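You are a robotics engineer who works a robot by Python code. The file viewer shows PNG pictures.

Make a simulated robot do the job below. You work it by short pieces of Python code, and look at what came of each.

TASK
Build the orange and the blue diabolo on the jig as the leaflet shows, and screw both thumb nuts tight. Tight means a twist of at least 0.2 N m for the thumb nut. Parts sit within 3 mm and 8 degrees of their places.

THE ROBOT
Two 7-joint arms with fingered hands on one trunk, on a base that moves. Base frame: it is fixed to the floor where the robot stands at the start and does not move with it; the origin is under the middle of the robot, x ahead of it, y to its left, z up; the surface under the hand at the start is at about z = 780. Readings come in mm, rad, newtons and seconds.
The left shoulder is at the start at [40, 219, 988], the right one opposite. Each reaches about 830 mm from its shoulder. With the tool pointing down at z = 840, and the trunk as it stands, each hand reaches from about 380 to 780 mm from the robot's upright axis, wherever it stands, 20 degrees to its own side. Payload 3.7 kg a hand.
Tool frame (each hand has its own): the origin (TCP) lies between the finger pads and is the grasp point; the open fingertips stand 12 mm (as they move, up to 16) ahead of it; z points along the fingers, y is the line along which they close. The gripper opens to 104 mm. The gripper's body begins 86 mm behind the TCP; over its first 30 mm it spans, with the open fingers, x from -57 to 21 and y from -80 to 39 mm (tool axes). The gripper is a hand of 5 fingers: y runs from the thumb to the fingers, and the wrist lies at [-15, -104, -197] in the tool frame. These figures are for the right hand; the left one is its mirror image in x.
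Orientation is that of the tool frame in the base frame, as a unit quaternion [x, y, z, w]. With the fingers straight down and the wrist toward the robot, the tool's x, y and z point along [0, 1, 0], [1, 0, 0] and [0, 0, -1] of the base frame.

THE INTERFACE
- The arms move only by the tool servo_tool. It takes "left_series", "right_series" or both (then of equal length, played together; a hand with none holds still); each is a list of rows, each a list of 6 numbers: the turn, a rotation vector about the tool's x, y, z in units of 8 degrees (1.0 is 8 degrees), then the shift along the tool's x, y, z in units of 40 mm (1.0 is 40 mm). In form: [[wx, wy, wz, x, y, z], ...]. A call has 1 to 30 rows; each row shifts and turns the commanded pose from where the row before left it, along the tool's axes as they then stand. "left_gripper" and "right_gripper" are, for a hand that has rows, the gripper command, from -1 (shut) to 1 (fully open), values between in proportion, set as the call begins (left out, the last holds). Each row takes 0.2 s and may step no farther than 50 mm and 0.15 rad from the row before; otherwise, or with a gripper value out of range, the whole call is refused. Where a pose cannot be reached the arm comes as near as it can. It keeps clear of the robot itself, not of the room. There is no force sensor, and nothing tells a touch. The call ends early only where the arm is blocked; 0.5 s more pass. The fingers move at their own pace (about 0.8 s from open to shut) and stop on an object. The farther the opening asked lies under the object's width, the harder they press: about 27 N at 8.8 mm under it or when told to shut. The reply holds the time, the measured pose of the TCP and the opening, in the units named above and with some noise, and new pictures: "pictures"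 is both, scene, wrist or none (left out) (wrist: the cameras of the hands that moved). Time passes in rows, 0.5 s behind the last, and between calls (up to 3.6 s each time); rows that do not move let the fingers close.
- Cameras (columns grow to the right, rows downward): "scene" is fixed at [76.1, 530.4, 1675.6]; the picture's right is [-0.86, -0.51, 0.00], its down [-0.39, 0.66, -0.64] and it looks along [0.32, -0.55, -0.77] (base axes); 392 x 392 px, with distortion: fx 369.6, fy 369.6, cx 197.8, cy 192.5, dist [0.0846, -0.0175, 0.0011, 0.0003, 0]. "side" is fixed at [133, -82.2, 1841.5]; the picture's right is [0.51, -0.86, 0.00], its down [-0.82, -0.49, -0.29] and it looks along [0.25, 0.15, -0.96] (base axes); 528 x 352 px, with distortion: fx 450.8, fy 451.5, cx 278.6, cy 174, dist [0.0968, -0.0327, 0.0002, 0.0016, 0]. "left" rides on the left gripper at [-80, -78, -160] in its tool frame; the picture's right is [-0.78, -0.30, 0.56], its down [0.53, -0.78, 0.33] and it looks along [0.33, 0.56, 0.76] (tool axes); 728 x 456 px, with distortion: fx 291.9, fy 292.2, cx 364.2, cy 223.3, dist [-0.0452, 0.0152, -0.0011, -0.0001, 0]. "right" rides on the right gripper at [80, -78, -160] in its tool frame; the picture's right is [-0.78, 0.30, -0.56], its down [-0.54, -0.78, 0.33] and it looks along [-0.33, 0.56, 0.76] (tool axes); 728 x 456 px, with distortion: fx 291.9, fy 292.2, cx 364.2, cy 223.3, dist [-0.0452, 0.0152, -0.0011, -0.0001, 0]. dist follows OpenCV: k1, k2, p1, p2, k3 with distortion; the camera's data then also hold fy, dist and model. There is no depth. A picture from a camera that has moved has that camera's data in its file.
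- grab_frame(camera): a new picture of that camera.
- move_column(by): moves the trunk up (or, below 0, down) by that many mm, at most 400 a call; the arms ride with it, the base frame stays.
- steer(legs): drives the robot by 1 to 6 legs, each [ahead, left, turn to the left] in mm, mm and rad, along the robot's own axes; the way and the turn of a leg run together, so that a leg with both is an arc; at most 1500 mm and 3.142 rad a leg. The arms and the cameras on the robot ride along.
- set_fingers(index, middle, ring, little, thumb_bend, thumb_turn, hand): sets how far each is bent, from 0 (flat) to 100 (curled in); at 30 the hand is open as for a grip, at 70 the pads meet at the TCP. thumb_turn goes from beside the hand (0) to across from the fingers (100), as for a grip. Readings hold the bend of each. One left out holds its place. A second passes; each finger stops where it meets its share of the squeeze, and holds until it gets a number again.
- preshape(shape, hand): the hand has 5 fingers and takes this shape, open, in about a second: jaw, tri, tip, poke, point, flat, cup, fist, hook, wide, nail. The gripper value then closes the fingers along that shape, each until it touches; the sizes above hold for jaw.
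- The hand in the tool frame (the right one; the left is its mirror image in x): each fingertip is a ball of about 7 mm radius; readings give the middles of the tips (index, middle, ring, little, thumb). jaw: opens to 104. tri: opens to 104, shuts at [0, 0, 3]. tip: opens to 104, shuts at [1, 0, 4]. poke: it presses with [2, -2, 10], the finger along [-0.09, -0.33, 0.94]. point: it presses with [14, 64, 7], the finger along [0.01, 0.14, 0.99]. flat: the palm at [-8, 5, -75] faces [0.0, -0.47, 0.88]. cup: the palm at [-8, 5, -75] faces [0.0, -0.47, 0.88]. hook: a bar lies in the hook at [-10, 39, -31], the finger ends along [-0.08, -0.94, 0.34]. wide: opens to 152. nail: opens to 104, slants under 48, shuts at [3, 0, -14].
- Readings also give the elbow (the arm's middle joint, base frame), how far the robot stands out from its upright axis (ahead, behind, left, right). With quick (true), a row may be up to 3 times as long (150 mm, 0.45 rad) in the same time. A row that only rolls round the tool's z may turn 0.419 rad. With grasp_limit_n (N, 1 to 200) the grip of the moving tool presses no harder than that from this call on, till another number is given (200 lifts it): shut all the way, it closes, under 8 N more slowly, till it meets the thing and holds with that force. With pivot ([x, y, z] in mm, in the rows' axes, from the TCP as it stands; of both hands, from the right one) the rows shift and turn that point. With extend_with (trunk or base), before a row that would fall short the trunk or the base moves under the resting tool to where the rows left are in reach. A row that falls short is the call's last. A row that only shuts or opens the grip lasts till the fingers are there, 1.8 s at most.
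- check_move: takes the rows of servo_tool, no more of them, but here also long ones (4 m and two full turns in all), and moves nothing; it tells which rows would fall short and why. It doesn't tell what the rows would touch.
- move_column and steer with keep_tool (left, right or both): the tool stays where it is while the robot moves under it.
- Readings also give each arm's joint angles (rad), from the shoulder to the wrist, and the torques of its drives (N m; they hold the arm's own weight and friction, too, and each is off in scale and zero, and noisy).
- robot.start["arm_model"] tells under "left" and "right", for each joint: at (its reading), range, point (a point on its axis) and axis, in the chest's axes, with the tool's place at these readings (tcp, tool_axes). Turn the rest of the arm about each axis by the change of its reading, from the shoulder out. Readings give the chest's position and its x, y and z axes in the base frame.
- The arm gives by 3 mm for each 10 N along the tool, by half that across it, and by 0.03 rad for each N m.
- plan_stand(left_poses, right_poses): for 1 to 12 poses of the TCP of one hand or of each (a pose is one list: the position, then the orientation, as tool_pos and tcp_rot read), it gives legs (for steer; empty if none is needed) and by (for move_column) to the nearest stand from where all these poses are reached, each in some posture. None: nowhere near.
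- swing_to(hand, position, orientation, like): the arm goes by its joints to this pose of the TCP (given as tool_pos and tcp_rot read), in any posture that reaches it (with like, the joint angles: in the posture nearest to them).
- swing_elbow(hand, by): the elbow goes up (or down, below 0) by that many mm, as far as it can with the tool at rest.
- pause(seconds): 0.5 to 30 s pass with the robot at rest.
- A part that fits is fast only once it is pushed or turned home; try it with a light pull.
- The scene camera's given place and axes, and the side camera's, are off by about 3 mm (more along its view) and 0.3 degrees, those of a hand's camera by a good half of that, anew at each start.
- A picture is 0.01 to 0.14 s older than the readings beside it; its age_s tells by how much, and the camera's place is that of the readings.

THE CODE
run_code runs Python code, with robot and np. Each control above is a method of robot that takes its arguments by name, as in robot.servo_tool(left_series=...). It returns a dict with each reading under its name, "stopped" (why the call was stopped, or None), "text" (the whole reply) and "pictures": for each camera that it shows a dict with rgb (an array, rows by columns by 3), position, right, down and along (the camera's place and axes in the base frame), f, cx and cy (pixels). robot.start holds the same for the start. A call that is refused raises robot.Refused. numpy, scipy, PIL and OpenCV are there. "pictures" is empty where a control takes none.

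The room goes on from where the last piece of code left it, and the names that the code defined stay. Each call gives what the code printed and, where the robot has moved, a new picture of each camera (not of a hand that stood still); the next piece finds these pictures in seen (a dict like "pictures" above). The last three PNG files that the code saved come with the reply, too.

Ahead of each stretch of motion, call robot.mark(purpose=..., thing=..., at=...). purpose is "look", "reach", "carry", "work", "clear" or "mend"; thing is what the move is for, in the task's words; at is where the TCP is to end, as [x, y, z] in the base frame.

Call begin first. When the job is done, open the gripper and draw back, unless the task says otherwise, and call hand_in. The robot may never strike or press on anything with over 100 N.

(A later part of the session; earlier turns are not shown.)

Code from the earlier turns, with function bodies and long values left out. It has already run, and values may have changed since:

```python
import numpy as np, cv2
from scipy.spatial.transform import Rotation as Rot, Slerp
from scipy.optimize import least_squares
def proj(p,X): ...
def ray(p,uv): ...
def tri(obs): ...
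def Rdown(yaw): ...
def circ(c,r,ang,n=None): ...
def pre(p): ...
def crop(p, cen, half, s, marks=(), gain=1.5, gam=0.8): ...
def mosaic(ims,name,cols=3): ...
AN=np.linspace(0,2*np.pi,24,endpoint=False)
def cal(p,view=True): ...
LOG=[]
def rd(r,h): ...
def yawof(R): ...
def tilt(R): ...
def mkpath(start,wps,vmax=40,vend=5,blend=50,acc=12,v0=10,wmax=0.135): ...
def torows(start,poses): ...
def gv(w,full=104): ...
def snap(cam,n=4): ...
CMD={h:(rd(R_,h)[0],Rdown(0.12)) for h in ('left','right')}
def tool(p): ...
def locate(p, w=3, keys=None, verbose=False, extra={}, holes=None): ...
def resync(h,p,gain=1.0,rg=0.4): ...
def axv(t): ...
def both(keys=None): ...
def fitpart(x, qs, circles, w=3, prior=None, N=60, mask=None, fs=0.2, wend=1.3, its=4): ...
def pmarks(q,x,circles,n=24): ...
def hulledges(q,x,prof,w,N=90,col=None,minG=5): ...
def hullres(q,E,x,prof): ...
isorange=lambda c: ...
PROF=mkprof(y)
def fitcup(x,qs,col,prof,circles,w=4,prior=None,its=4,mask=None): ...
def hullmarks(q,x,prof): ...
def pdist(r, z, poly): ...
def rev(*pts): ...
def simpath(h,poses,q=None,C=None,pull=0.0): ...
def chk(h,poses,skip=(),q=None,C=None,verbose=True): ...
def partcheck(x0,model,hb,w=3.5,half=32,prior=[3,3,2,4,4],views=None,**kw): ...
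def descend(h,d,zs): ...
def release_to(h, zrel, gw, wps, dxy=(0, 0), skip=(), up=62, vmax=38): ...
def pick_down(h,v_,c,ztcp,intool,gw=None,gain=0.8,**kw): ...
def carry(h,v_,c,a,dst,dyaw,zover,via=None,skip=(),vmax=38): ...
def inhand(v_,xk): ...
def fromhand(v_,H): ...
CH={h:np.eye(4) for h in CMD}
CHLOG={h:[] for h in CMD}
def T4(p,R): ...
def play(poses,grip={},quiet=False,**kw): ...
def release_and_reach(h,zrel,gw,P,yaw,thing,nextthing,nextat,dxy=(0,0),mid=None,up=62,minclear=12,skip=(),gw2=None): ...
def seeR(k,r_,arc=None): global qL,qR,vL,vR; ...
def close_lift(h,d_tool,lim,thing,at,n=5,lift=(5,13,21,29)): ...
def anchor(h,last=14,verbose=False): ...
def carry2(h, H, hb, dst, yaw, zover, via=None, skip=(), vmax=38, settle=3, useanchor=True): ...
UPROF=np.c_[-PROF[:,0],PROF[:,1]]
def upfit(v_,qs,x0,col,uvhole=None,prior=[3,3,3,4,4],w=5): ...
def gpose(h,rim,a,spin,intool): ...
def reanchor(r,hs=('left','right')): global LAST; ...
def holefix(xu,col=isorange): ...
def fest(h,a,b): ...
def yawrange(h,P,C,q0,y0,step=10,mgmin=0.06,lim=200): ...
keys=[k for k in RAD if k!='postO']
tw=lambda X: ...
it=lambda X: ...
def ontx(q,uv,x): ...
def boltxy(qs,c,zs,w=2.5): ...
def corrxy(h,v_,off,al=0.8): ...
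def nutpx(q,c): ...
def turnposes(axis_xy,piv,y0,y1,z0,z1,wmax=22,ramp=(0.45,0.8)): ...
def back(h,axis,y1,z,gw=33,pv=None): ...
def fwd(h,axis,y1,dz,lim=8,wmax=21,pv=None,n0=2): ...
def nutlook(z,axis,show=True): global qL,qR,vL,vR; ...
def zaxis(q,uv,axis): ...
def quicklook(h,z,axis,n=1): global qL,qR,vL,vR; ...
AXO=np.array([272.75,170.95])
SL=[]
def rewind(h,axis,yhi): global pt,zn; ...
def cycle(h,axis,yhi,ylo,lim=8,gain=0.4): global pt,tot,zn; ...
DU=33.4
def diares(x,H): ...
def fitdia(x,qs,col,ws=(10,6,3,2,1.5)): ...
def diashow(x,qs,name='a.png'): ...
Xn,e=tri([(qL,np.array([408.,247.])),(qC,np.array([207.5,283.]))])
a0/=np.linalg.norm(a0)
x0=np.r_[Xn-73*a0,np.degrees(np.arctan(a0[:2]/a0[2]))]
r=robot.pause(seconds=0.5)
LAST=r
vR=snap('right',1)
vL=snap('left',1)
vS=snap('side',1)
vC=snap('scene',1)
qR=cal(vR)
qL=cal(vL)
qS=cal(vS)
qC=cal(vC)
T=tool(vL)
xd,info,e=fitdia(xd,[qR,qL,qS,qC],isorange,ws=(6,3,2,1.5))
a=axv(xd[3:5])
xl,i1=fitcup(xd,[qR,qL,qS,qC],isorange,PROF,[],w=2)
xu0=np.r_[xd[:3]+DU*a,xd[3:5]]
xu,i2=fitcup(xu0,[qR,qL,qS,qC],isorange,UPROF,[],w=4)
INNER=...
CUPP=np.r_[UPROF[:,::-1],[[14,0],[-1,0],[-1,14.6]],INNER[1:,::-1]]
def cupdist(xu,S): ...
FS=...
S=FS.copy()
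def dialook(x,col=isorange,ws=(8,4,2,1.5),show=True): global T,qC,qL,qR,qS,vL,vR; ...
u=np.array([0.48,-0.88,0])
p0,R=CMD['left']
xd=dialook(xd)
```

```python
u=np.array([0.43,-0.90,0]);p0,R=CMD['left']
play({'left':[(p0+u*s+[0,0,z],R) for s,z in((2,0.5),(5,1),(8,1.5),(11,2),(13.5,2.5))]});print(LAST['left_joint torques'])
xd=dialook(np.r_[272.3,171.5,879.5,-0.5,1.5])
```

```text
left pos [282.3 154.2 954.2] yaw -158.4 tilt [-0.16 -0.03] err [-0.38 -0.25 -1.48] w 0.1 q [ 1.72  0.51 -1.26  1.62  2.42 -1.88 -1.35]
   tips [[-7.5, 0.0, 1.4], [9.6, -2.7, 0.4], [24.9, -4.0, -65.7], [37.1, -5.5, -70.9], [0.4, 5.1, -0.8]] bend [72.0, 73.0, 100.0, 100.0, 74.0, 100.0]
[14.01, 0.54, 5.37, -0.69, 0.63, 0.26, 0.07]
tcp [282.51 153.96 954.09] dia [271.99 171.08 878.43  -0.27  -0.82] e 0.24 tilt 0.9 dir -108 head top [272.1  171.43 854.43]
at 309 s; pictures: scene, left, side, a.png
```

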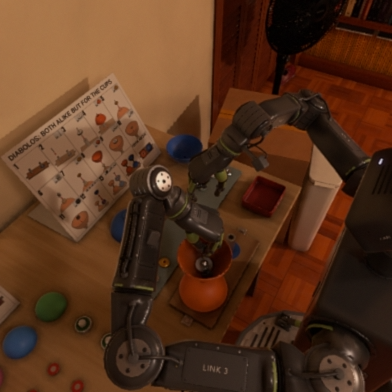

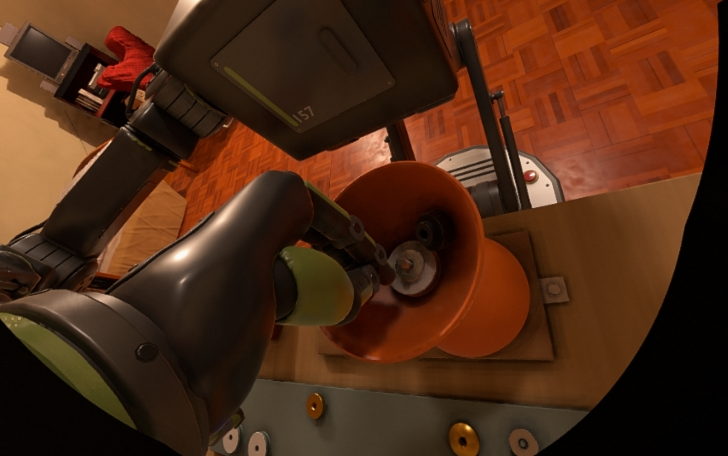

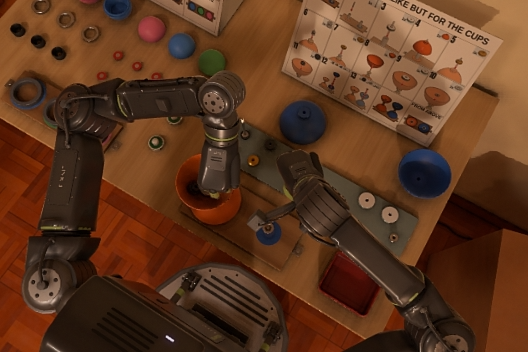

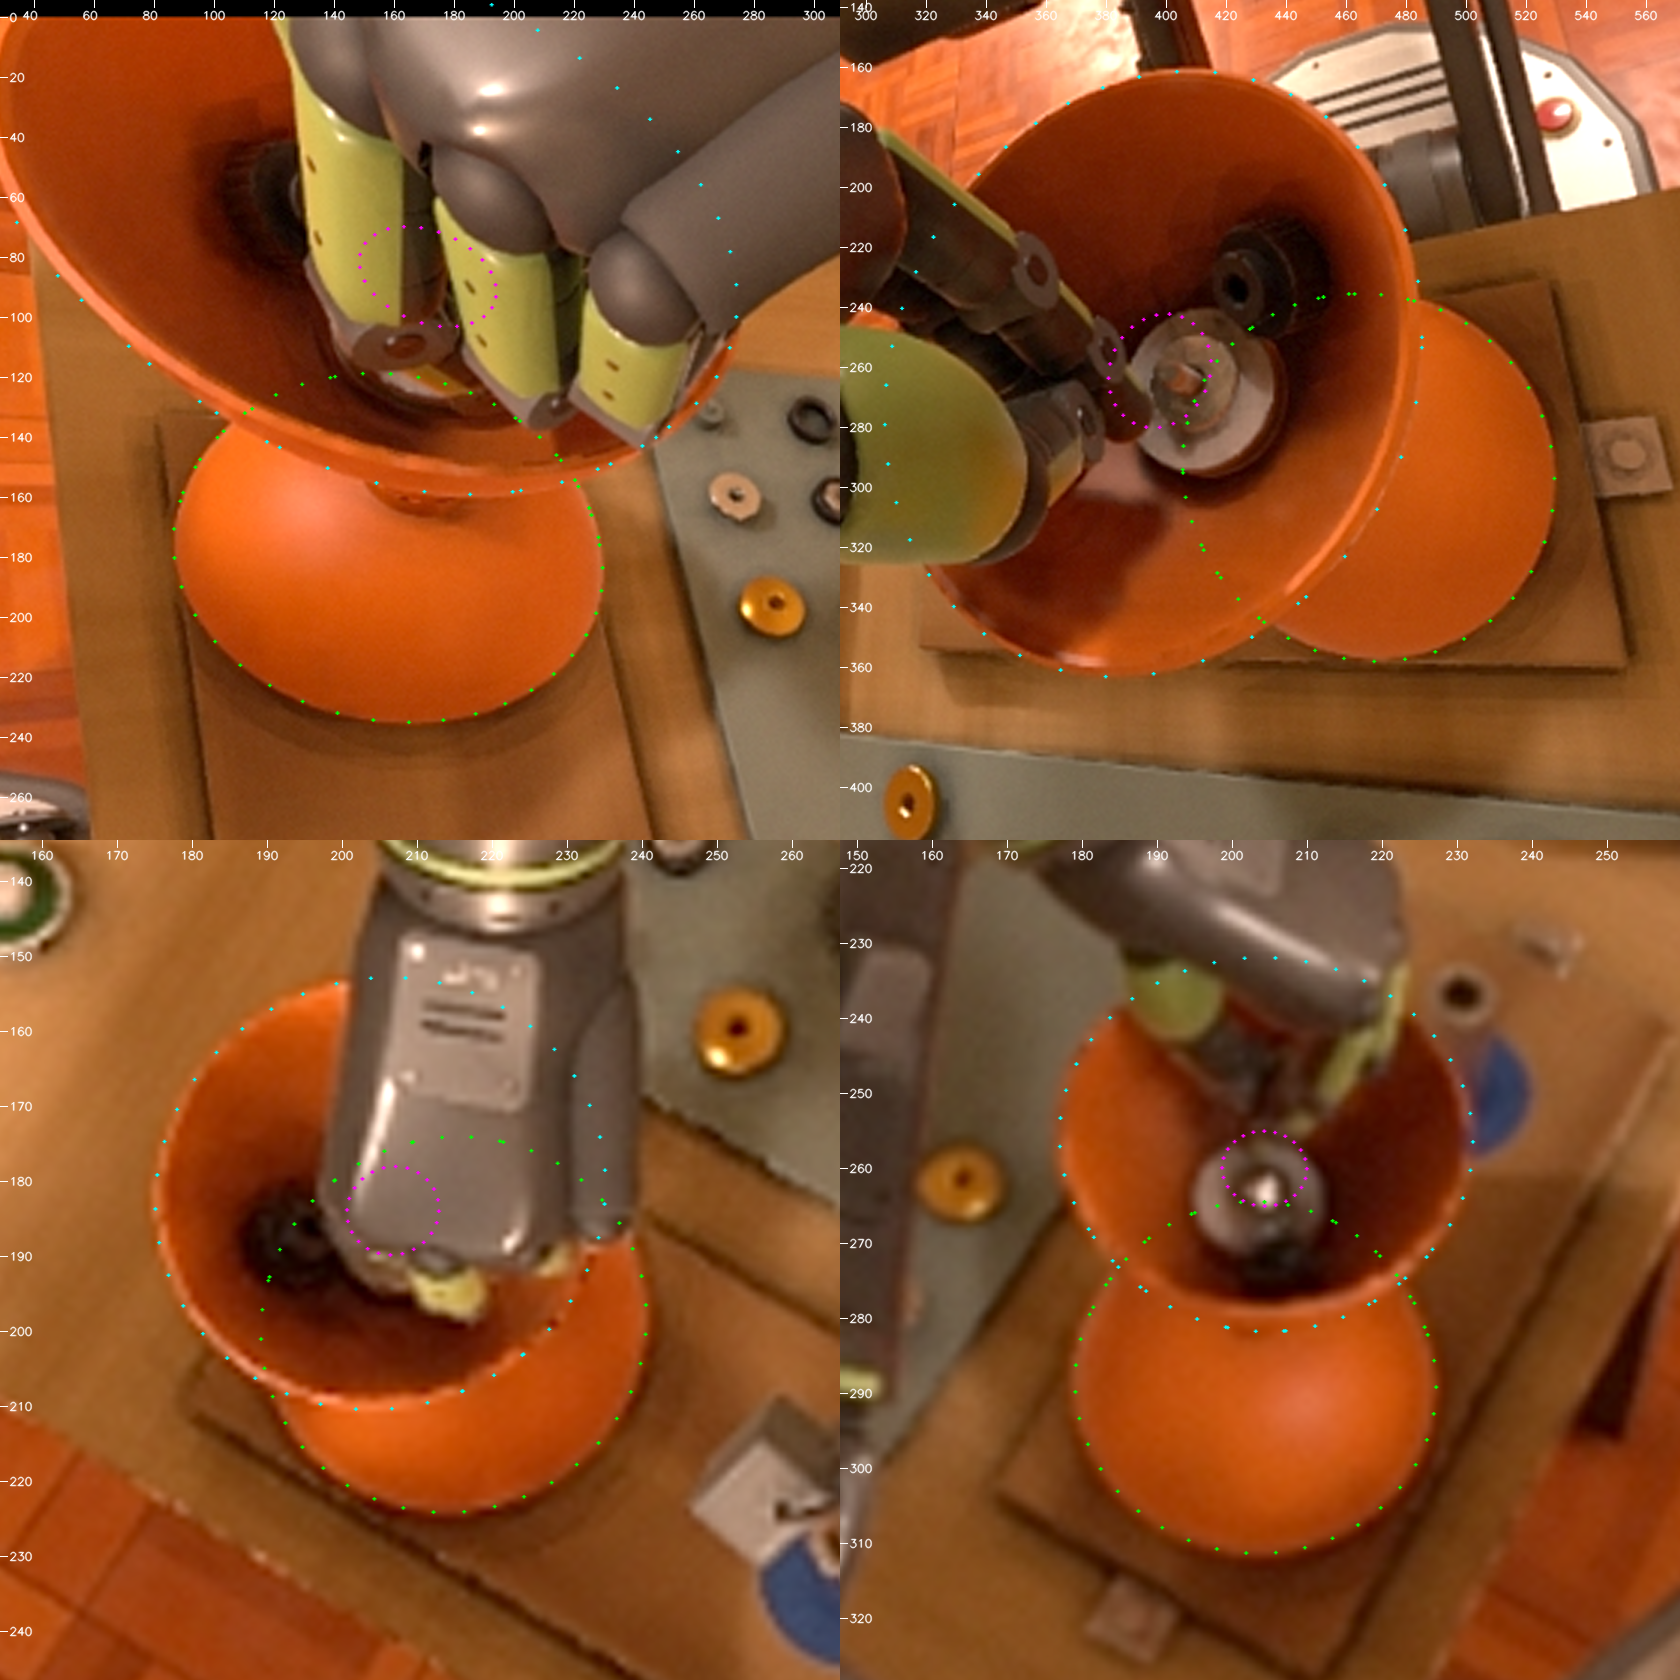

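```python
CMD['left']=(0.5*(T[0]+rd(LAST,'left')[0]),CMD['left'][1]);reanchor_=None
CH['left']=np.eye(4);CHLOG['left']=[dict(ch=np.eye(4),pose=CMD['left'],t=LAST['time_s'],n=0,d=0,q=np.array(LAST['left_joint angles']),tq=np.array(LAST['left_joint torques']))]
p0,R=CMD['left']
def mkp(h,wps,y0=None,**kw):
    return mkpath(CMD[h],wps,**kw)
ps=mkpath((p0,R),[(p0+[-3,5,20],R,8),(p0+[-3,5,62],-152,20),(np.array([340,300,1015.]),-42)],vmax=40,vend=3,v0=5)
print([(p.round().tolist(),round(yawof(R_))) for p,R_ in ps]);w_,sim=chk('left',ps[3:],q=simpath('left',ps[:3])[-1][0])
robot.mark(purpose='mend',thing='thumb nut',at=[340,300,1015])
play({'left':ps[:4]},quiet=True)
play({'left':ps[4:]},{'left':gv(36)})
vL,vR,qL,qR=both(keys);vS=snap('side',8);qS=cal(vS);vC=snap('scene',8);qC=cal(vC)
c=np.array([258,192,941.])
mosaic([crop(q,proj(q,c)[0],h_,420/h_,[],g) for q,h_,g in((qR,60,2.6),(qL,52,2.6),(qS,21,3),(qC,21,2.6))],'a.png',cols=2)
```

```text
[([281.0, 157.0, 964.0], -158), ([279.0, 159.0, 986.0], -156), ([280.0, 161.0, 1014.0], -151), ([284.0, 170.0, 1016.0], -143), ([288.0, 180.0, 1016.0], -136), ([292.0, 189.0, 1016.0], -128), ([297.0, 199.0, 1016.0], -121), ([301.0, 209.0, 1016.0], -113), ([305.0, 218.0, 1016.0], -106), ([309.0, 228.0, 1016.0], -98), ([313.0, 237.0, 1016.0], -91), ([317.0, 247.0, 1015.0], -83), ([321.0, 256.0, 1015.0], -76), ([325.0, 266.0, 1015.0], -68), ([329.0, 276.0, 1015.0], -61), ([333.0, 284.0, 1015.0], -55), ([336.0, 290.0, 1015.0], -50), ([338.0, 295.0, 1015.0], -46), ([339.0, 298.0, 1015.0], -43), ([340.0, 300.0, 1015.0], -42)]
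left rows 17 ikerr 0.0 margin 0.15 {'O': (67, 7, 43), 'arm': (77,), 'table': (161, 1, 4), 'b2': (186, 8, 41)}
left pos [ 339.4  297.9 1015.4] yaw -42.1 tilt [ 0.2  -0.16] err [-0.6 -2.1  0.4] w 35.9 q [ 2.09  1.17 -1.41  1.93  1.93 -1.43  0.15]
   tips [[-8.6, 24.6, 3.5], [8.9, 25.0, 4.1], [25.4, -6.7, -54.5], [35.4, -9.1, -62.2], [-0.2, -25.6, 3.5]] bend [56.0, 56.0, 95.0, 96.0, 56.0, 100.0]
at 314 s; pictures: scene, left, side, a.png
```

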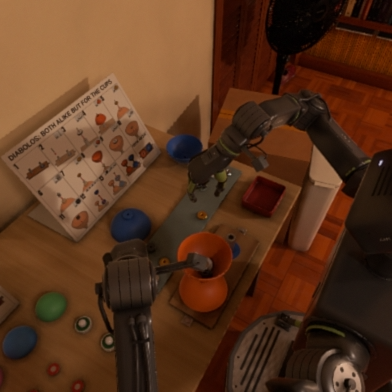

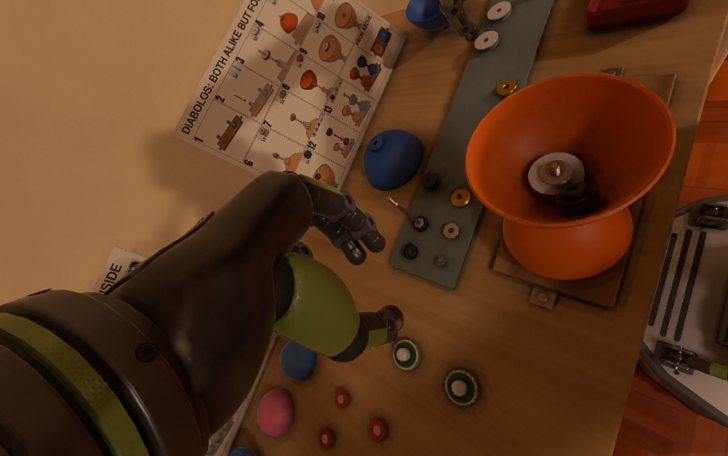

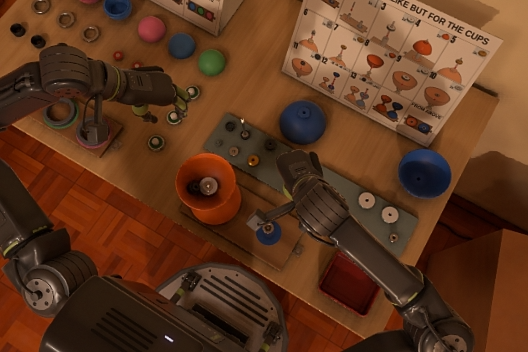

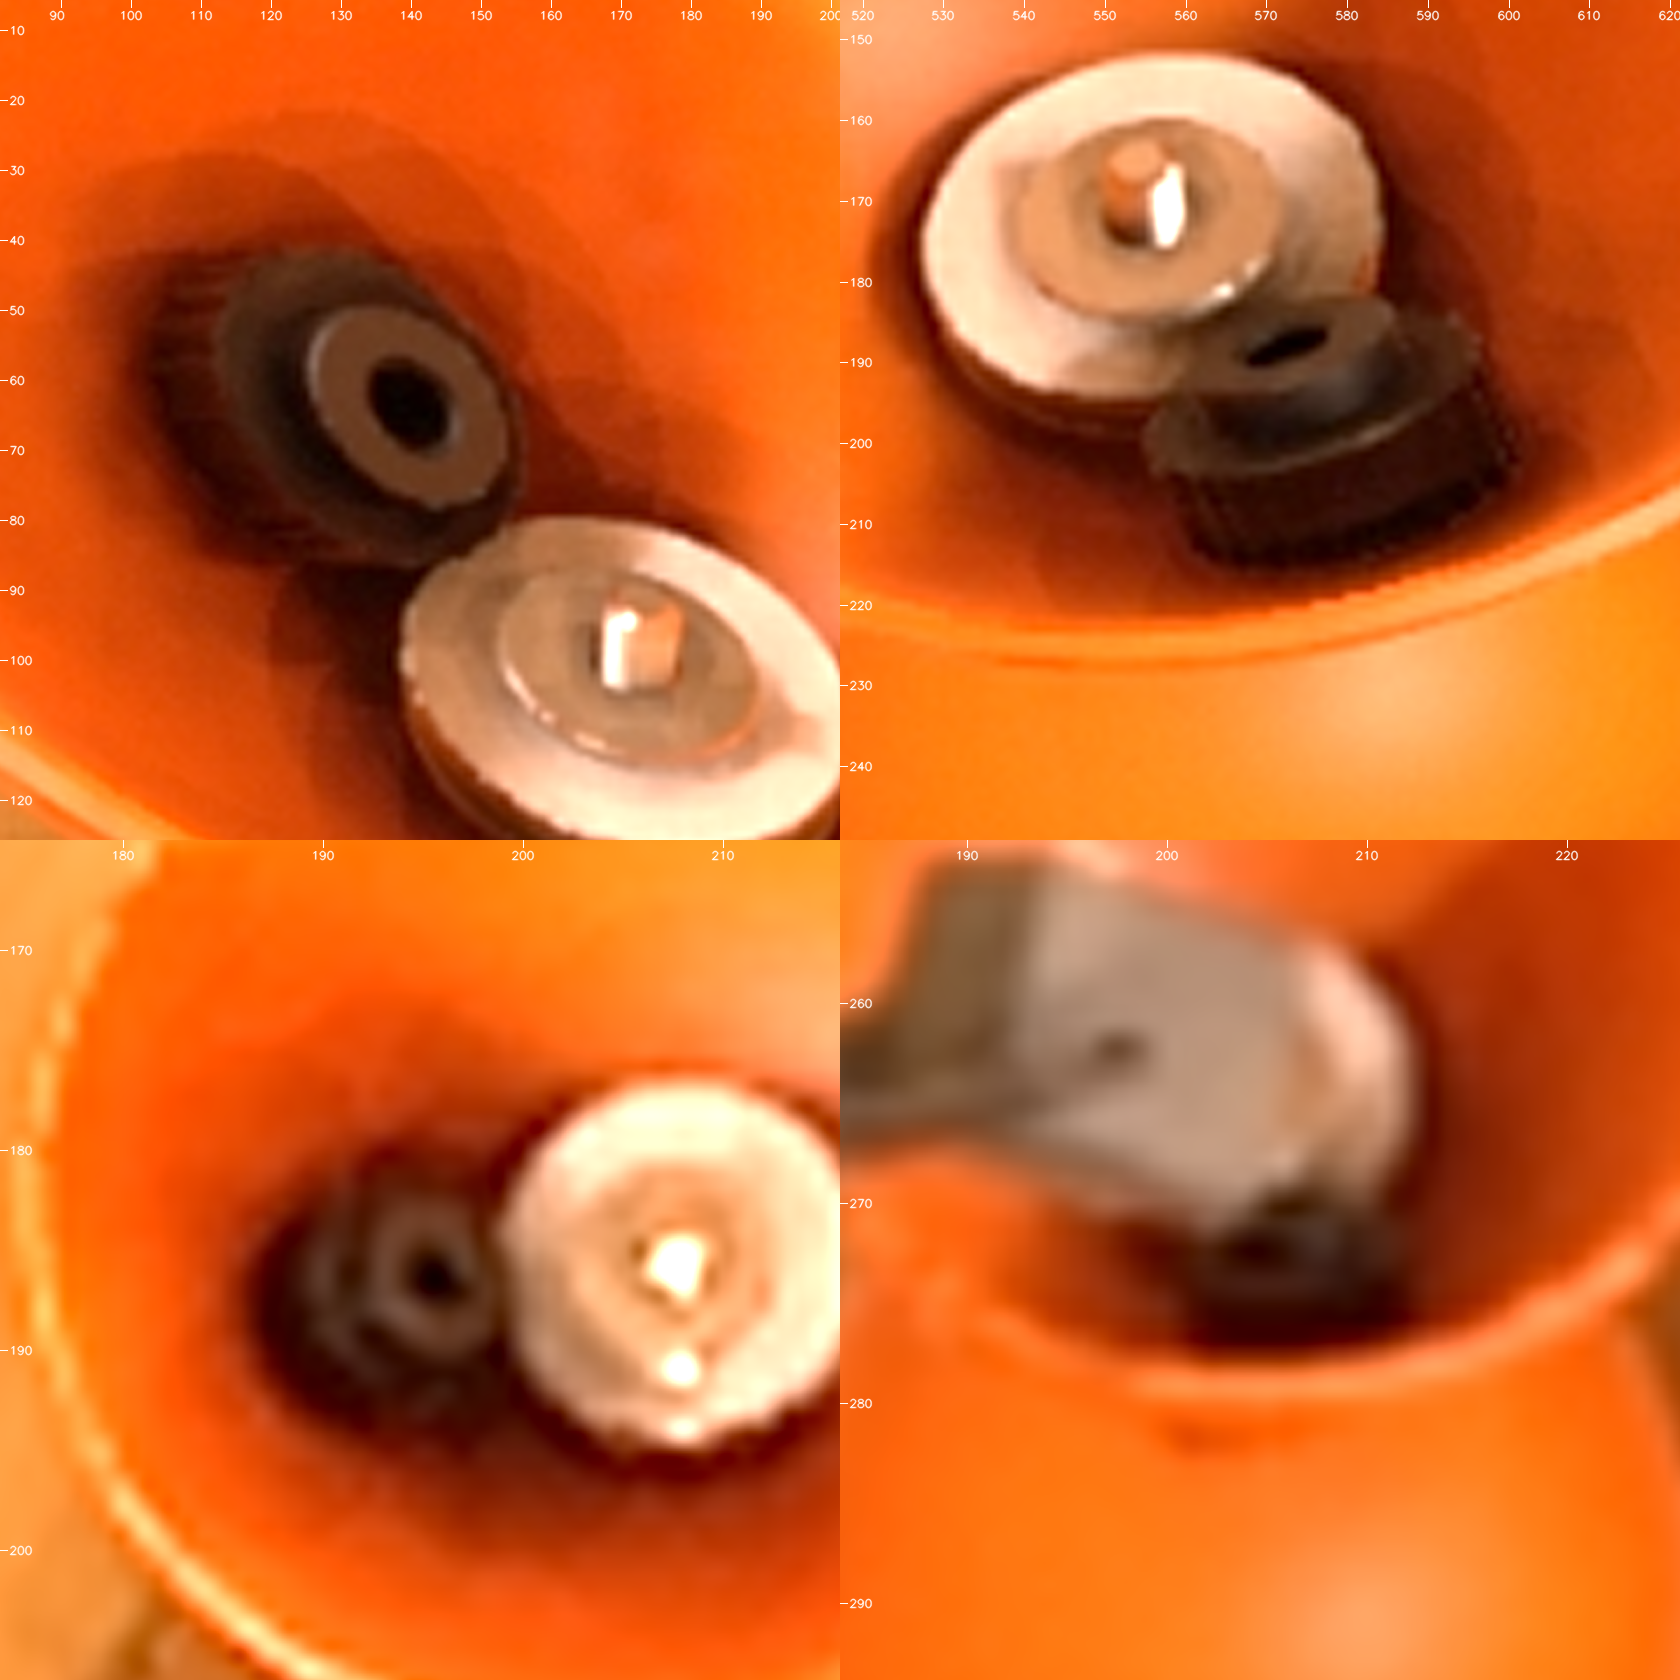

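```python
X,e=tri([(qR,np.array([139.5,63.5])),(qL,np.array([572.5,188.])),(qS,np.array([195.6,186.4]))]);print(X,e)
rad=(X[:2]-AXO);rad/=np.linalg.norm(rad)
NUTU=[(0,3.25,'all',1),(0,7.7,'all',0),(-5.5,12.5,(-70,70),0),(-16,12.5,(-60,60),0)]
x0=np.r_[X,np.degrees(np.arctan(-rad*np.tan(np.radians(38))))]
xn,info=fitpart(x0,[qR,qL],NUTU,w=3,prior=(x0,[1,1,1,10,10]));an=axv(xn[3:5]);print(xn,info,'axis',an,'tilt',np.degrees(np.arccos(an[2])),'az',np.degrees(np.arctan2(-an[1],-an[0])))
for d in(0,5.5,10.7,16): c=xn[:3]-d*an;print(d,c,'r',np.linalg.norm(c[:2]-AXO),'az',np.degrees(np.arctan2(*(c[:2]-AXO)[::-1])))
xu0=np.r_[AXO,912.6,0,0];xu,i2=fitcup(xu0,[qR,qL,qS,qC],isorange,UPROF,[],w=4);print('upper',xu,i2)
S=np.c_[circ(xn[:3]-16*an,12.5,AN[::3],an),np.zeros(8)];print(cupdist(xu,S)[0])
mosaic([crop(q,proj(q,xn[:3]-8*an)[0],40,10,pmarks(q,xn,NUTU),3) for q in(qR,qL)],'a.png')
TR=tool(vR);tpR=np.array(LAST['right_fingertips'])@TR[1].T+TR[0]
TL=tool(vL);tpL=np.array(LAST['left_fingertips'])@TL[1].T+TL[0]
mosaic([crop(qR,(390,280),110,4,[proj(qR,tpR)],2.2),crop(qL,(350,280),110,4,[proj(qL,tpL)],2.2),crop(qC,proj(qC,TR[0]+[0,0,30])[0],36,12,[proj(qC,tpR)],2.2),crop(qS,proj(qS,TL[0]+[0,0,30])[0],36,12,[proj(qS,tpL)],2.2)],'b.png',cols=2)
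```

```text
[256.8  187.59 947.42] [ 0.06 -0.01  0.14  0.04  0.14 -0.21]
[256.77 187.32 947.56  29.75 -34.07] [(0, 0, 3.25, 17, -0.32, 0.32), (0, 0, 7.7, 31, -0.52, 0.52), (0, -5.5, 12.5, 13, -0.07, 0.34), (0, -16, 12.5, 10, -0.16, 0.33), (1, 0, 3.25, 23, 0.11, 0.32), (1, 0, 7.7, 26, -0.23, 0.23), (1, -5.5, 12.5, 19, 0.22, 0.28), (1, -16, 12.5, 6, 0.64, 0.8)] axis [ 0.43 -0.51  0.75] tilt 41.52562610236504 az 130.19845074133957
0 [256.77 187.32 947.56] r 22.87469591733742 az 134.29856518557668
5.5 [254.42 190.11 943.44] r 26.51289792924197 az 133.7351587998792
10.7 [252.2  192.74 939.55] r 29.954453048623115 az 133.32838497040566
16 [249.93 195.42 935.58] r 33.463422879404796 az 132.9999033314453
upper [272.51 170.31 911.49  -0.04  -1.06] [(33, -0.04, 0.29), (65, 0.0, 0.13), (57, 0.21, 0.4), (60, -0.05, 0.21)]
[-1.63 -0.49 -0.39 -0.35 -0.51 -0.69 -2.26 -2.4 ]
at 314 s; pictures: a.png, b.png
```

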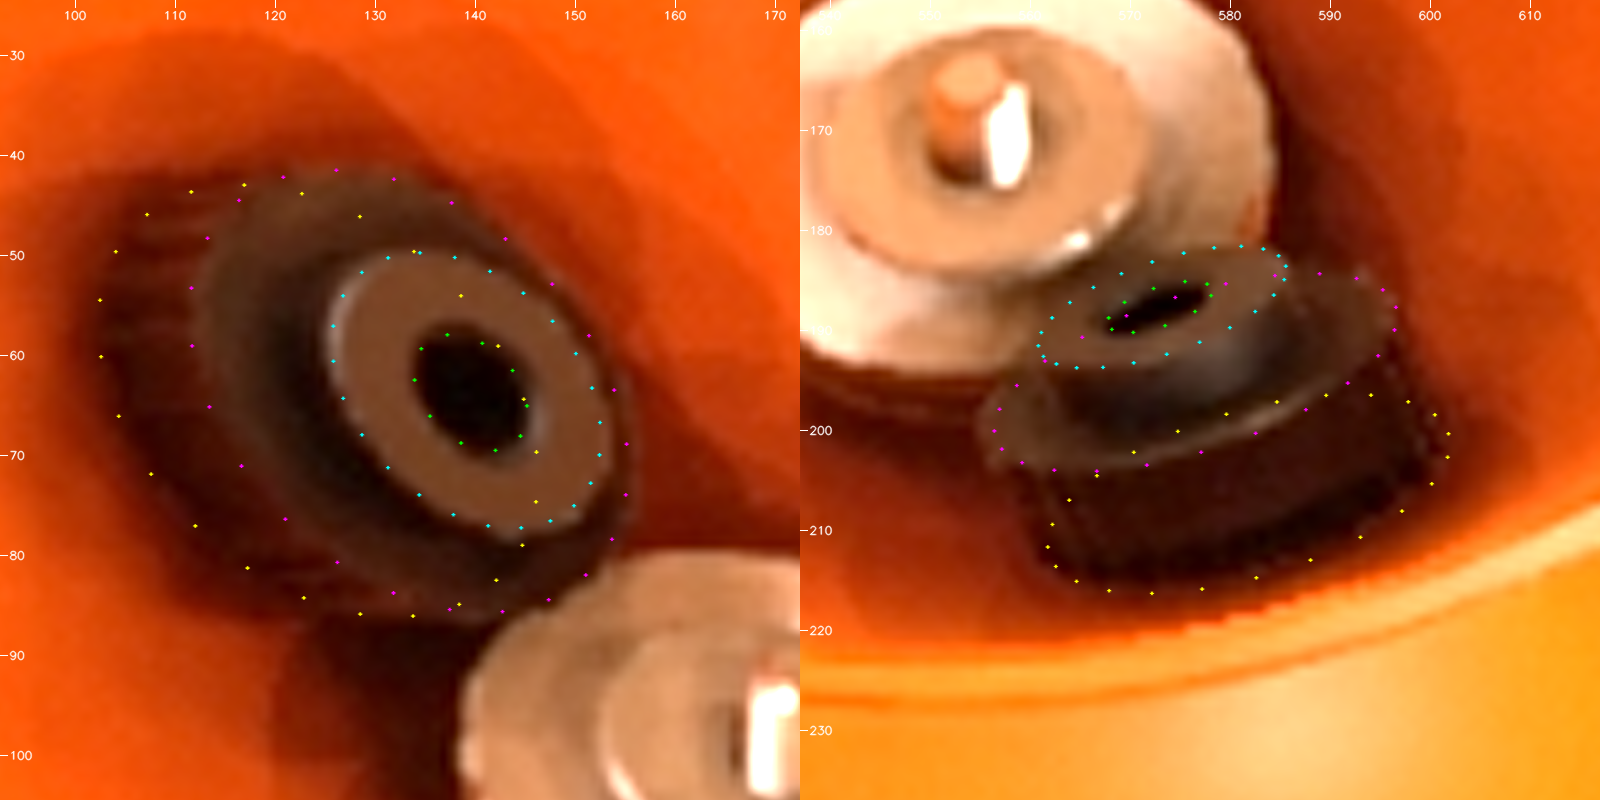

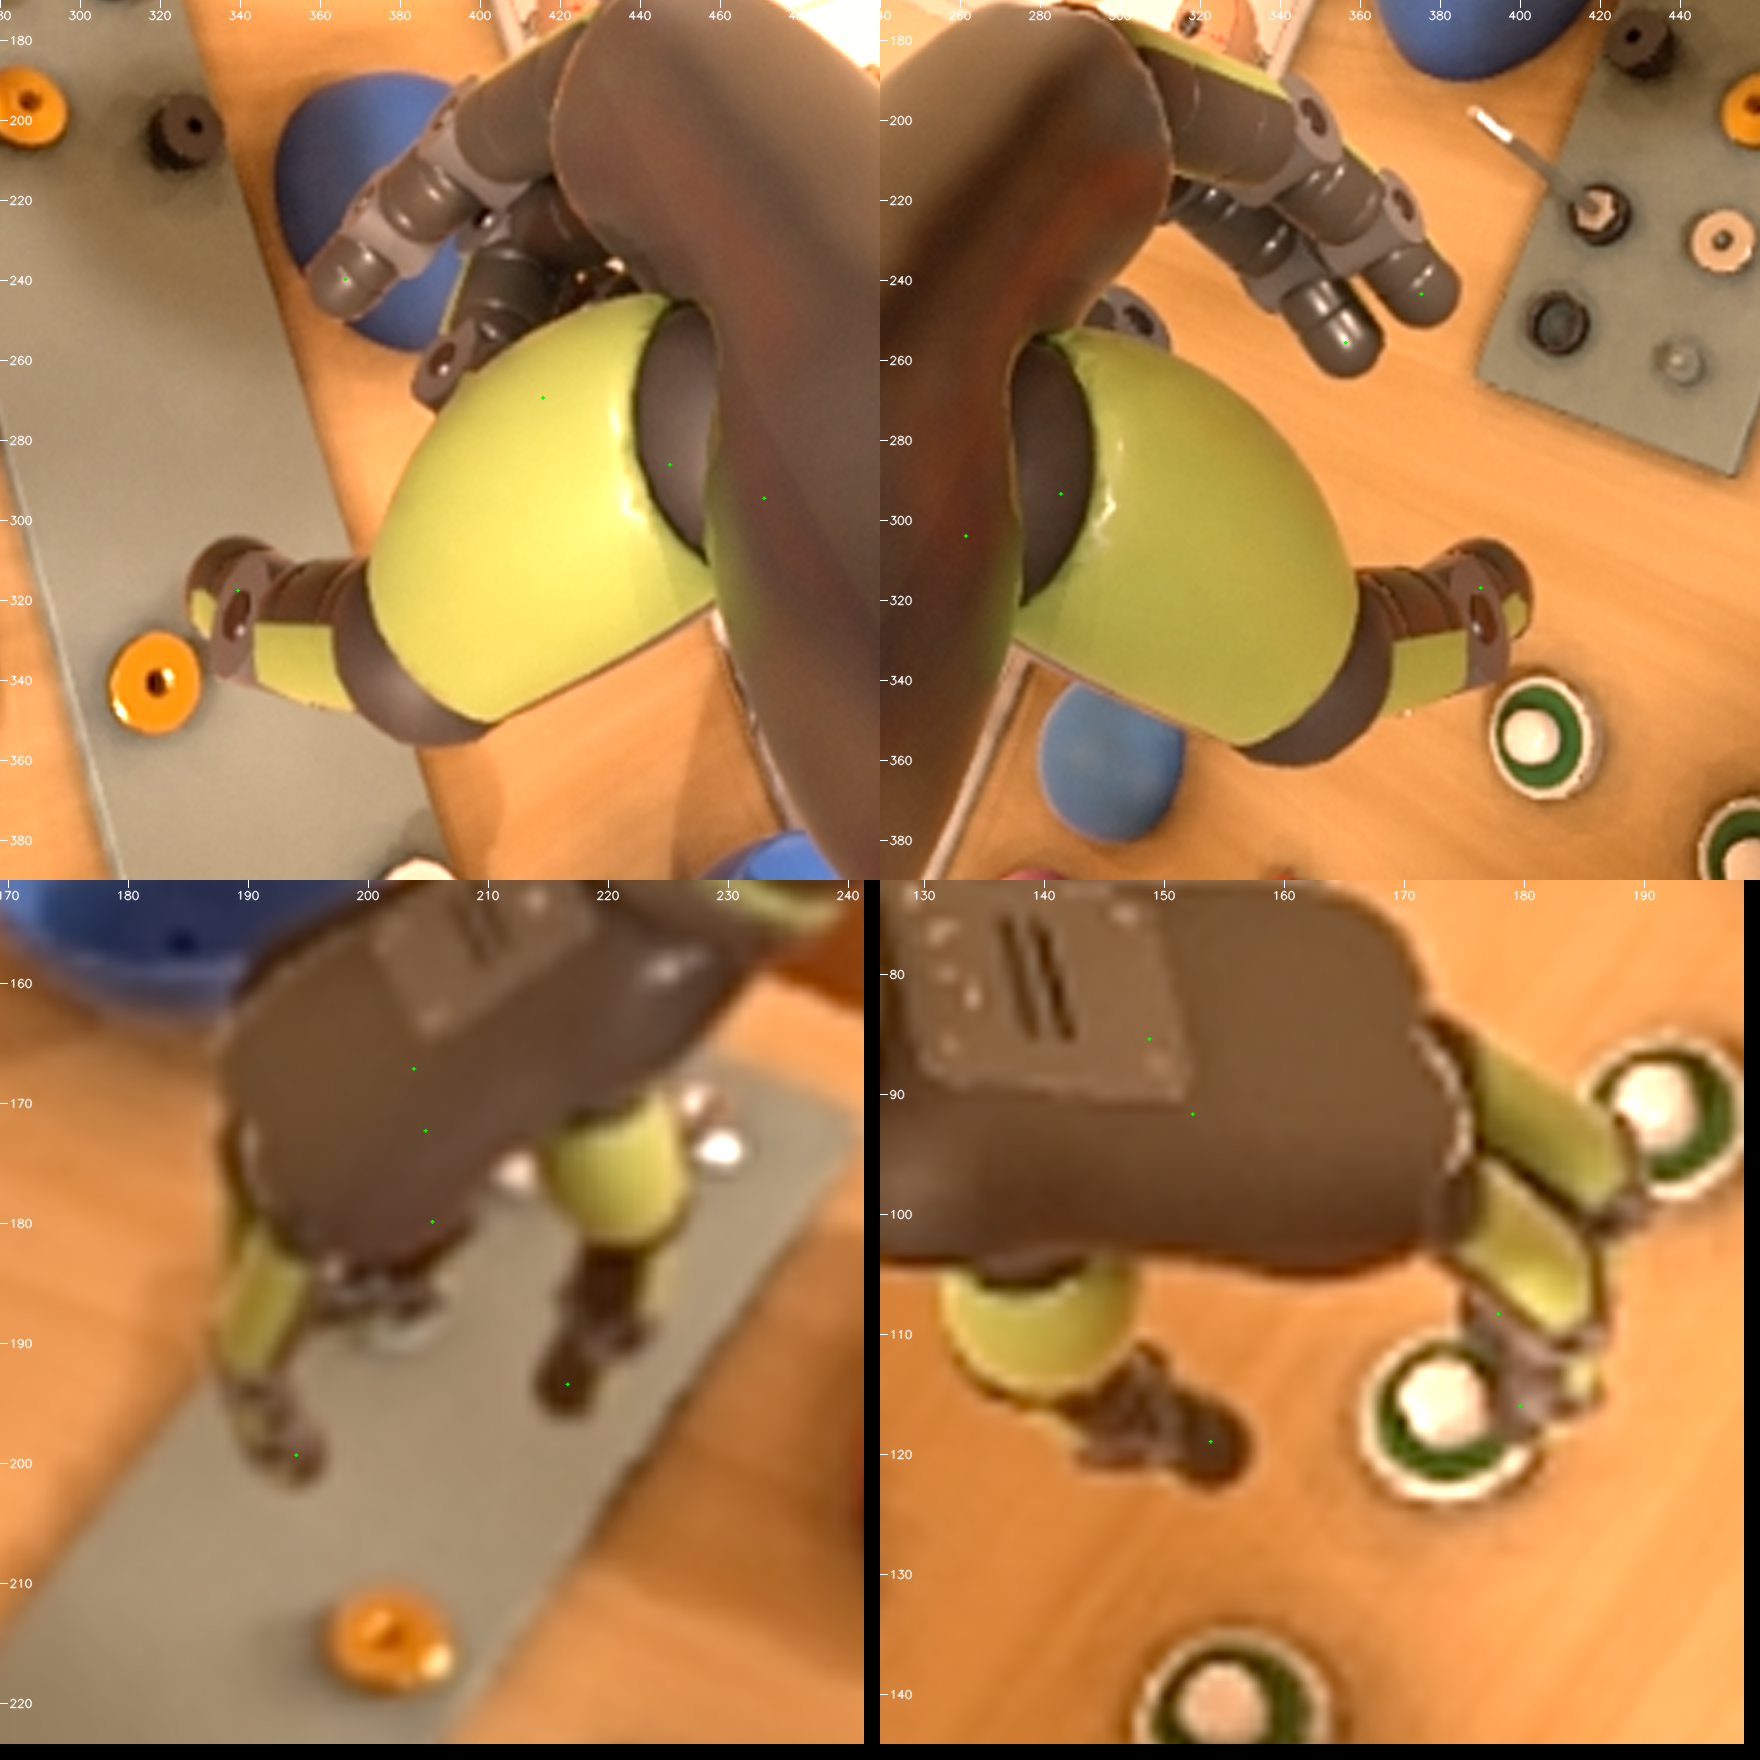

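```python
def onray_len(q,Tt,uv,prev,L):
    o=Tt[1].T@(q['position']-Tt[0]);d=Tt[1].T@ray(q,uv)[0];ts=np.arange(100,260,0.1);P=o+ts[:,None]*d
    e=np.linalg.norm(P[:,1:]-prev[1:],axis=1)-L;i=np.where(np.diff(np.sign(e)))[0];return P[i[0]] if len(i) else P[np.argmin(abs(e))]
tR=np.array(LAST['right_fingertips'])
dip=onray_len(qR,TR,(369.5,218.5),tR[0],15.6);pip=onray_len(qR,TR,(391.5,199.5),dip,25.3);ip=onray_len(qR,TR,(339,325),tR[4],24.8);print('right w42',tR[0],dip,pip,tR[4],ip)
tL=np.array(LAST['left_fingertips'])
dip=onray_len(qL,TL,(370.5,222),tL[0],15.6);pip=onray_len(qL,TL,(348.5,199),dip,25.3);ip=onray_len(qL,TL,(391,325),tL[4],24.8);print('left w36',tL[0],dip,pip,tL[4],ip)
g=np.gradient(UPROF[:,1],UPROF[:,0]);nn=np.c_[g,-np.ones(len(g))]/np.hypot(g,1)[:,None]
INN=(UPROF+2.7*nn)[::-1];INN=INN[INN[:,0]>14.8]
CUPP=np.r_[UPROF[:,::-1],[[14,0],[-1,0],[-1,14.6],[19,14.6]],INN[:,::-1]];print(INN.round(1))
xu=np.r_[272.5,170.6,912.0,0,-0.6]
S=np.c_[circ(xn[:3]-16*an,12.3,AN[::3],an),np.zeros(8)];print(cupdist(xu,S)[0])
tn=np.cross([0,0,1],-an);tn/=np.linalg.norm(tn);tn*=np.sign(tn[0]);print('pinch dir',tn,np.degrees(np.arctan2(tn[1],tn[0])))
for rot in(-20,-10,0,10,20):
    t_=Rot.from_rotvec(an*np.radians(rot)).apply(tn);o=[]
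    for lat,rho in((19,7),(22,7),(-20,8),(-23,8)):
        hs=np.arange(4,20,.1);S=np.c_[xn[:3]+np.outer(hs-16,an)+lat*t_,np.full(len(hs),rho)];d=cupdist(xu,S)[0];o.append(round(hs[np.argmax(d>0)],1))
    print(rot,o)
```

```text
right w42 [ 0.4 29.1  4.4] [10.27 35.74 -9.75] [ 12.08  38.64 -34.9 ] [  0.1 -30.    3.5] [  9.71 -40.43 -19.07]
left w36 [-8.6 24.6  3.5] [-16.76  32.28 -10.09] [-18.88  38.23 -34.73] [ -0.2 -25.6   3.5] [ -9.75 -36.48 -18.87]
[[15.3 23.9]
 [17.9 28.7]
 [21.  33.4]
 [24.7 37.8]
 [29.  41.9]
 [33.7 45.5]
 [38.8 48.7]
 [44.3 51.4]
 [50.  53.7]
 [56.  55.6]
 [62.1 57.1]]
[ 0.06  0.5   0.65  0.53  0.25 -0.08 -0.36 -0.28]
pinch dir [ 0.76  0.65 -0.  ] 40.198450741339585
-20 [np.float64(9.4), np.float64(10.8), np.float64(11.0), np.float64(12.5)]
-10 [np.float64(9.2), np.float64(10.6), np.float64(11.1), np.float64(12.8)]
0 [np.float64(9.0), np.float64(10.4), np.float64(11.3), np.float64(12.9)]
10 [np.float64(8.9), np.float64(10.2), np.float64(11.5), np.float64(13.0)]
20 [np.float64(8.8), np.float64(10.1), np.float64(11.6), np.float64(13.3)]
at 314 s; pictures: none, as the robot has not moved
```

```python
def tipmodel(s):
    # s: half distance of the two tip centres
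    k=s-29.5
    return np.array([[0.3,s-0.5,4.2,7],[1,35.7+k*0.8,-10,7],[2,38.6+k*0.45,-35,8],[0.2,-s-0.5,3.1,8],[0,-40.4-k*0.8,-19,9],[0,-45-k*0.4,-50,13],[0.2,-s-1,13.5,0.5],[0.3,s-4,12,0.5],[-10,18,-33,9],[-25,14,-42,9],[-38,10,-52,9],[-46,10,-85,12]],float)
def pickpose(lam,pit,dep,side=0):
    R=Rot.from_rotvec(tn*np.radians(lam)).as_matrix()@Rdown(np.degrees(np.arctan2(tn[1],tn[0])))
    R=R@Rot.from_rotvec([np.radians(pit),0,0]).as_matrix()
    c=xn[:3]+(dep-16)*an;return c-R@np.array([0.25+side,-1.0,3.65]),R
for lam in(-5,0,5,10):
  for pit in(0,2,4):
    for dep in np.arange(9,15,.25):
        p,R=pickpose(lam,pit,dep);S=tipmodel(19.3);S[:,:3]=S[:,:3]@R.T+p;d=cupdist(xu,S)[0]
        if d.min()>-0.2: break
    S2=tipmodel(22.5);S2[:,:3]=S2[:,:3]@R.T+p+1.8*an
    print(lam,pit,dep,'up',-R[:,2],'h',((S[[0,3],:3]-xn[:3])@an+16).round(1),d[:8].round(1),cupdist(xu,S2)[0][:8].round(1))
```

```text
-5 0 10.25 up [-0.06  0.07  1.  ] h [ 9.8 10.7] [ 0.5  3.2  4.2 -0.   2.2 10.3  0.   2.6] [ 0.7  2.9  4.8  0.1  1.5 11.6  0.3  3.2]
-5 2 10.25 up [-0.03  0.09  1.  ] h [ 9.4 11.1] [ 0.   2.5  2.8  0.4  3.  12.   0.4  2.2] [ 0.2  2.2  3.3  0.6  2.4 13.3  0.7  2.8]
-5 4 10.75 up [-0.    0.11  0.99] h [ 9.4 12.1] [ 0.   2.2  1.7  1.3  4.2 14.1  1.2  2.3] [ 0.1  1.8  2.1  1.6  3.6 15.4  1.6  2.9]
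0 0 10.75 up [-0. -0.  1.] h [10.3 11.2] [ 0.9  4.4  6.6  0.5  3.8 11.8  0.   2.6] [ 1.1  4.   7.1  0.6  3.  12.9  0.3  3.3]
0 2 10.25 up [0.03 0.02 1.  ] h [ 9.3 11.2] [-0.   3.2  4.7  0.5  4.4 13.2 -0.1  1.8] [ 0.1  2.9  5.1  0.7  3.6 14.3  0.3  2.4]
0 4 10.75 up [0.05 0.05 1.  ] h [ 9.3 12.2] [-0.1  2.8  3.6  1.4  5.6 15.4  0.8  1.9] [ 0.   2.4  3.9  1.7  4.9 16.6  1.3  2.4]
5 0 11.0 up [ 0.06 -0.07  1.  ] h [10.5 11.5] [ 1.1  5.3  8.6  0.7  5.  12.7 -0.2  2.6] [ 1.3  4.9  8.9  0.8  4.2 13.7  0.2  3.2]
5 2 10.75 up [ 0.08 -0.04  1.  ] h [ 9.7 11.7] [ 0.4  4.3  6.9  1.   5.9 14.5  0.   1.9] [ 0.5  3.9  7.   1.2  5.1 15.5  0.4  2.5]
5 4 10.75 up [ 0.11 -0.02  0.99] h [ 9.2 12.3] [-0.2  3.4  5.3  1.5  6.9 16.4  0.5  1.5] [-0.1  3.   5.4  1.8  6.1 17.5  0.9  2.1]
10 0 11.5 up [ 0.11 -0.13  0.98] h [11. 12.] [ 1.5  6.4 10.5  1.2  6.3 13.5 -0.1  2.7] [ 1.7  5.9 10.6  1.3  5.4 14.4  0.3  3.3]
10 2 11.0 up [ 0.14 -0.11  0.98] h [ 9.9 12.1] [ 0.6  5.1  8.6  1.3  7.1 15.2 -0.1  1.9] [ 0.6  4.6  8.5  1.5  6.2 16.1  0.3  2.4]
10 4 11.0 up [ 0.17 -0.09  0.98] h [ 9.3 12.6] [ 0.   4.2  7.   1.8  8.2 17.3  0.4  1.4] [ 0.1  3.7  6.9  2.1  7.3 18.1  0.9  2. ]
at 314 s; pictures: none, as the robot has not moved
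```

```python
Pp,Rp=pickpose(0,1,10.4);print(Pp,yawof(Rp))
resync('right',vR,0.8,0.3);p0,R=CMD['right']
ps=mkpath((p0,R),[(p0+[-10,18,48],46,30),(np.r_[Pp[:2],1016],Rp,25),(Pp+[0,0,17],Rp)],vmax=38,vend=3)+[(Pp+[0,0,16-i],Rp) for i in range(3)]
print([p.round().tolist() for p,_ in ps]);w_,sim=chk('right',ps)
print(robot.check_move(right_series=torows(CMD['right'],ps))['text'][:100])
robot.mark(purpose='mend',thing='thumb nut',at=[float(a) for a in Pp.round()])
play({'right':ps},{'right':gv(31)},grasp_limit_n=10)
NUTU=[(0,3.35,'all',1),(0,7.95,'all',0),(-5.8,12.5,(-70,70),0),(-16,12.4,(-60,60),0)]
vL,vR,qL,qR=both(keys);T=tool(vR);print(T[0],CMD['right'][0],list(vR['obs']),list(vL['obs']))
xn2,info=fitpart(xn,[qR,qL],NUTU,w=2.5,prior=(xn,[1,1,1,3,3]));print(xn2,info)
tp=np.array(LAST['right_fingertips'])[[0,4]]@T[1].T+T[0]
mosaic([crop(q,proj(q,xn[:3]-4*an)[0],60,7,pmarks(q,xn2,NUTU)+[proj(q,tp)],2.6) for q in(qR,qL)],'a.png')
```

```text
[255.35 190.65 947.  ] 40.19845074133958
[[351.0, 27.0, 984.0], [345.0, 37.0, 1005.0], [331.0, 62.0, 1018.0], [313.0, 92.0, 1018.0], [296.0, 122.0, 1017.0], [278.0, 151.0, 1017.0], [263.0, 177.0, 1015.0], [256.0, 190.0, 999.0], [255.0, 191.0, 981.0], [255.0, 191.0, 970.0], [255.0, 191.0, 964.0], [255.0, 191.0, 963.0], [255.0, 191.0, 962.0], [255.0, 191.0, 961.0]]
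right rows 14 ikerr 0.0 margin 0.42 {'O': (12, 13, 43), 'arm': (64,), 'table': (144, 0, 4), 'B': (162, 0, 40)}
every row is in reach
right fingertips at the last pose, as now bent (base frame): [[276.0, 209.0, 9
right pos [253.7 190.4 961.4] yaw 40.3 tilt [-0.59 -0.74] err [-1.65 -0.25  0.4 ] w 28.3 q [ 1.93  0.09 -1.28  1.94 -1.71  1.5  -1.94]
   tips [[0.0, 21.6, 4.3], [-9.2, -4.1, -46.1], [-25.3, -6.6, -55.5], [-35.9, -7.5, -62.5], [-0.1, -24.3, 3.0]] bend [58.0, 93.0, 95.0, 96.0, 59.0, 100.0]
[253.98 189.94 962.21] [255.35 190.65 961.  ] ['cf2'] ['w3', 'sw2', 'cd1', 'nut1']
[256.88 187.9  948.46  30.04 -35.23] [(0, 0, 3.35, 23, -0.03, 0.21), (0, 0, 7.95, 29, -0.04, 0.16), (0, -5.8, 12.5, 10, 0.28, 0.38), (0, -16, 12.4, 10, 0.22, 0.42), (1, 0, 3.35, 23, -0.03, 0.35), (1, 0, 7.95, 30, -0.08, 0.26), (1, -5.8, 12.5, 4, 0.6, 0.6), (1, -16, 12.4, 4, 0.44, 0.44)]
at 317 s; pictures: scene, right, side, a.png
```

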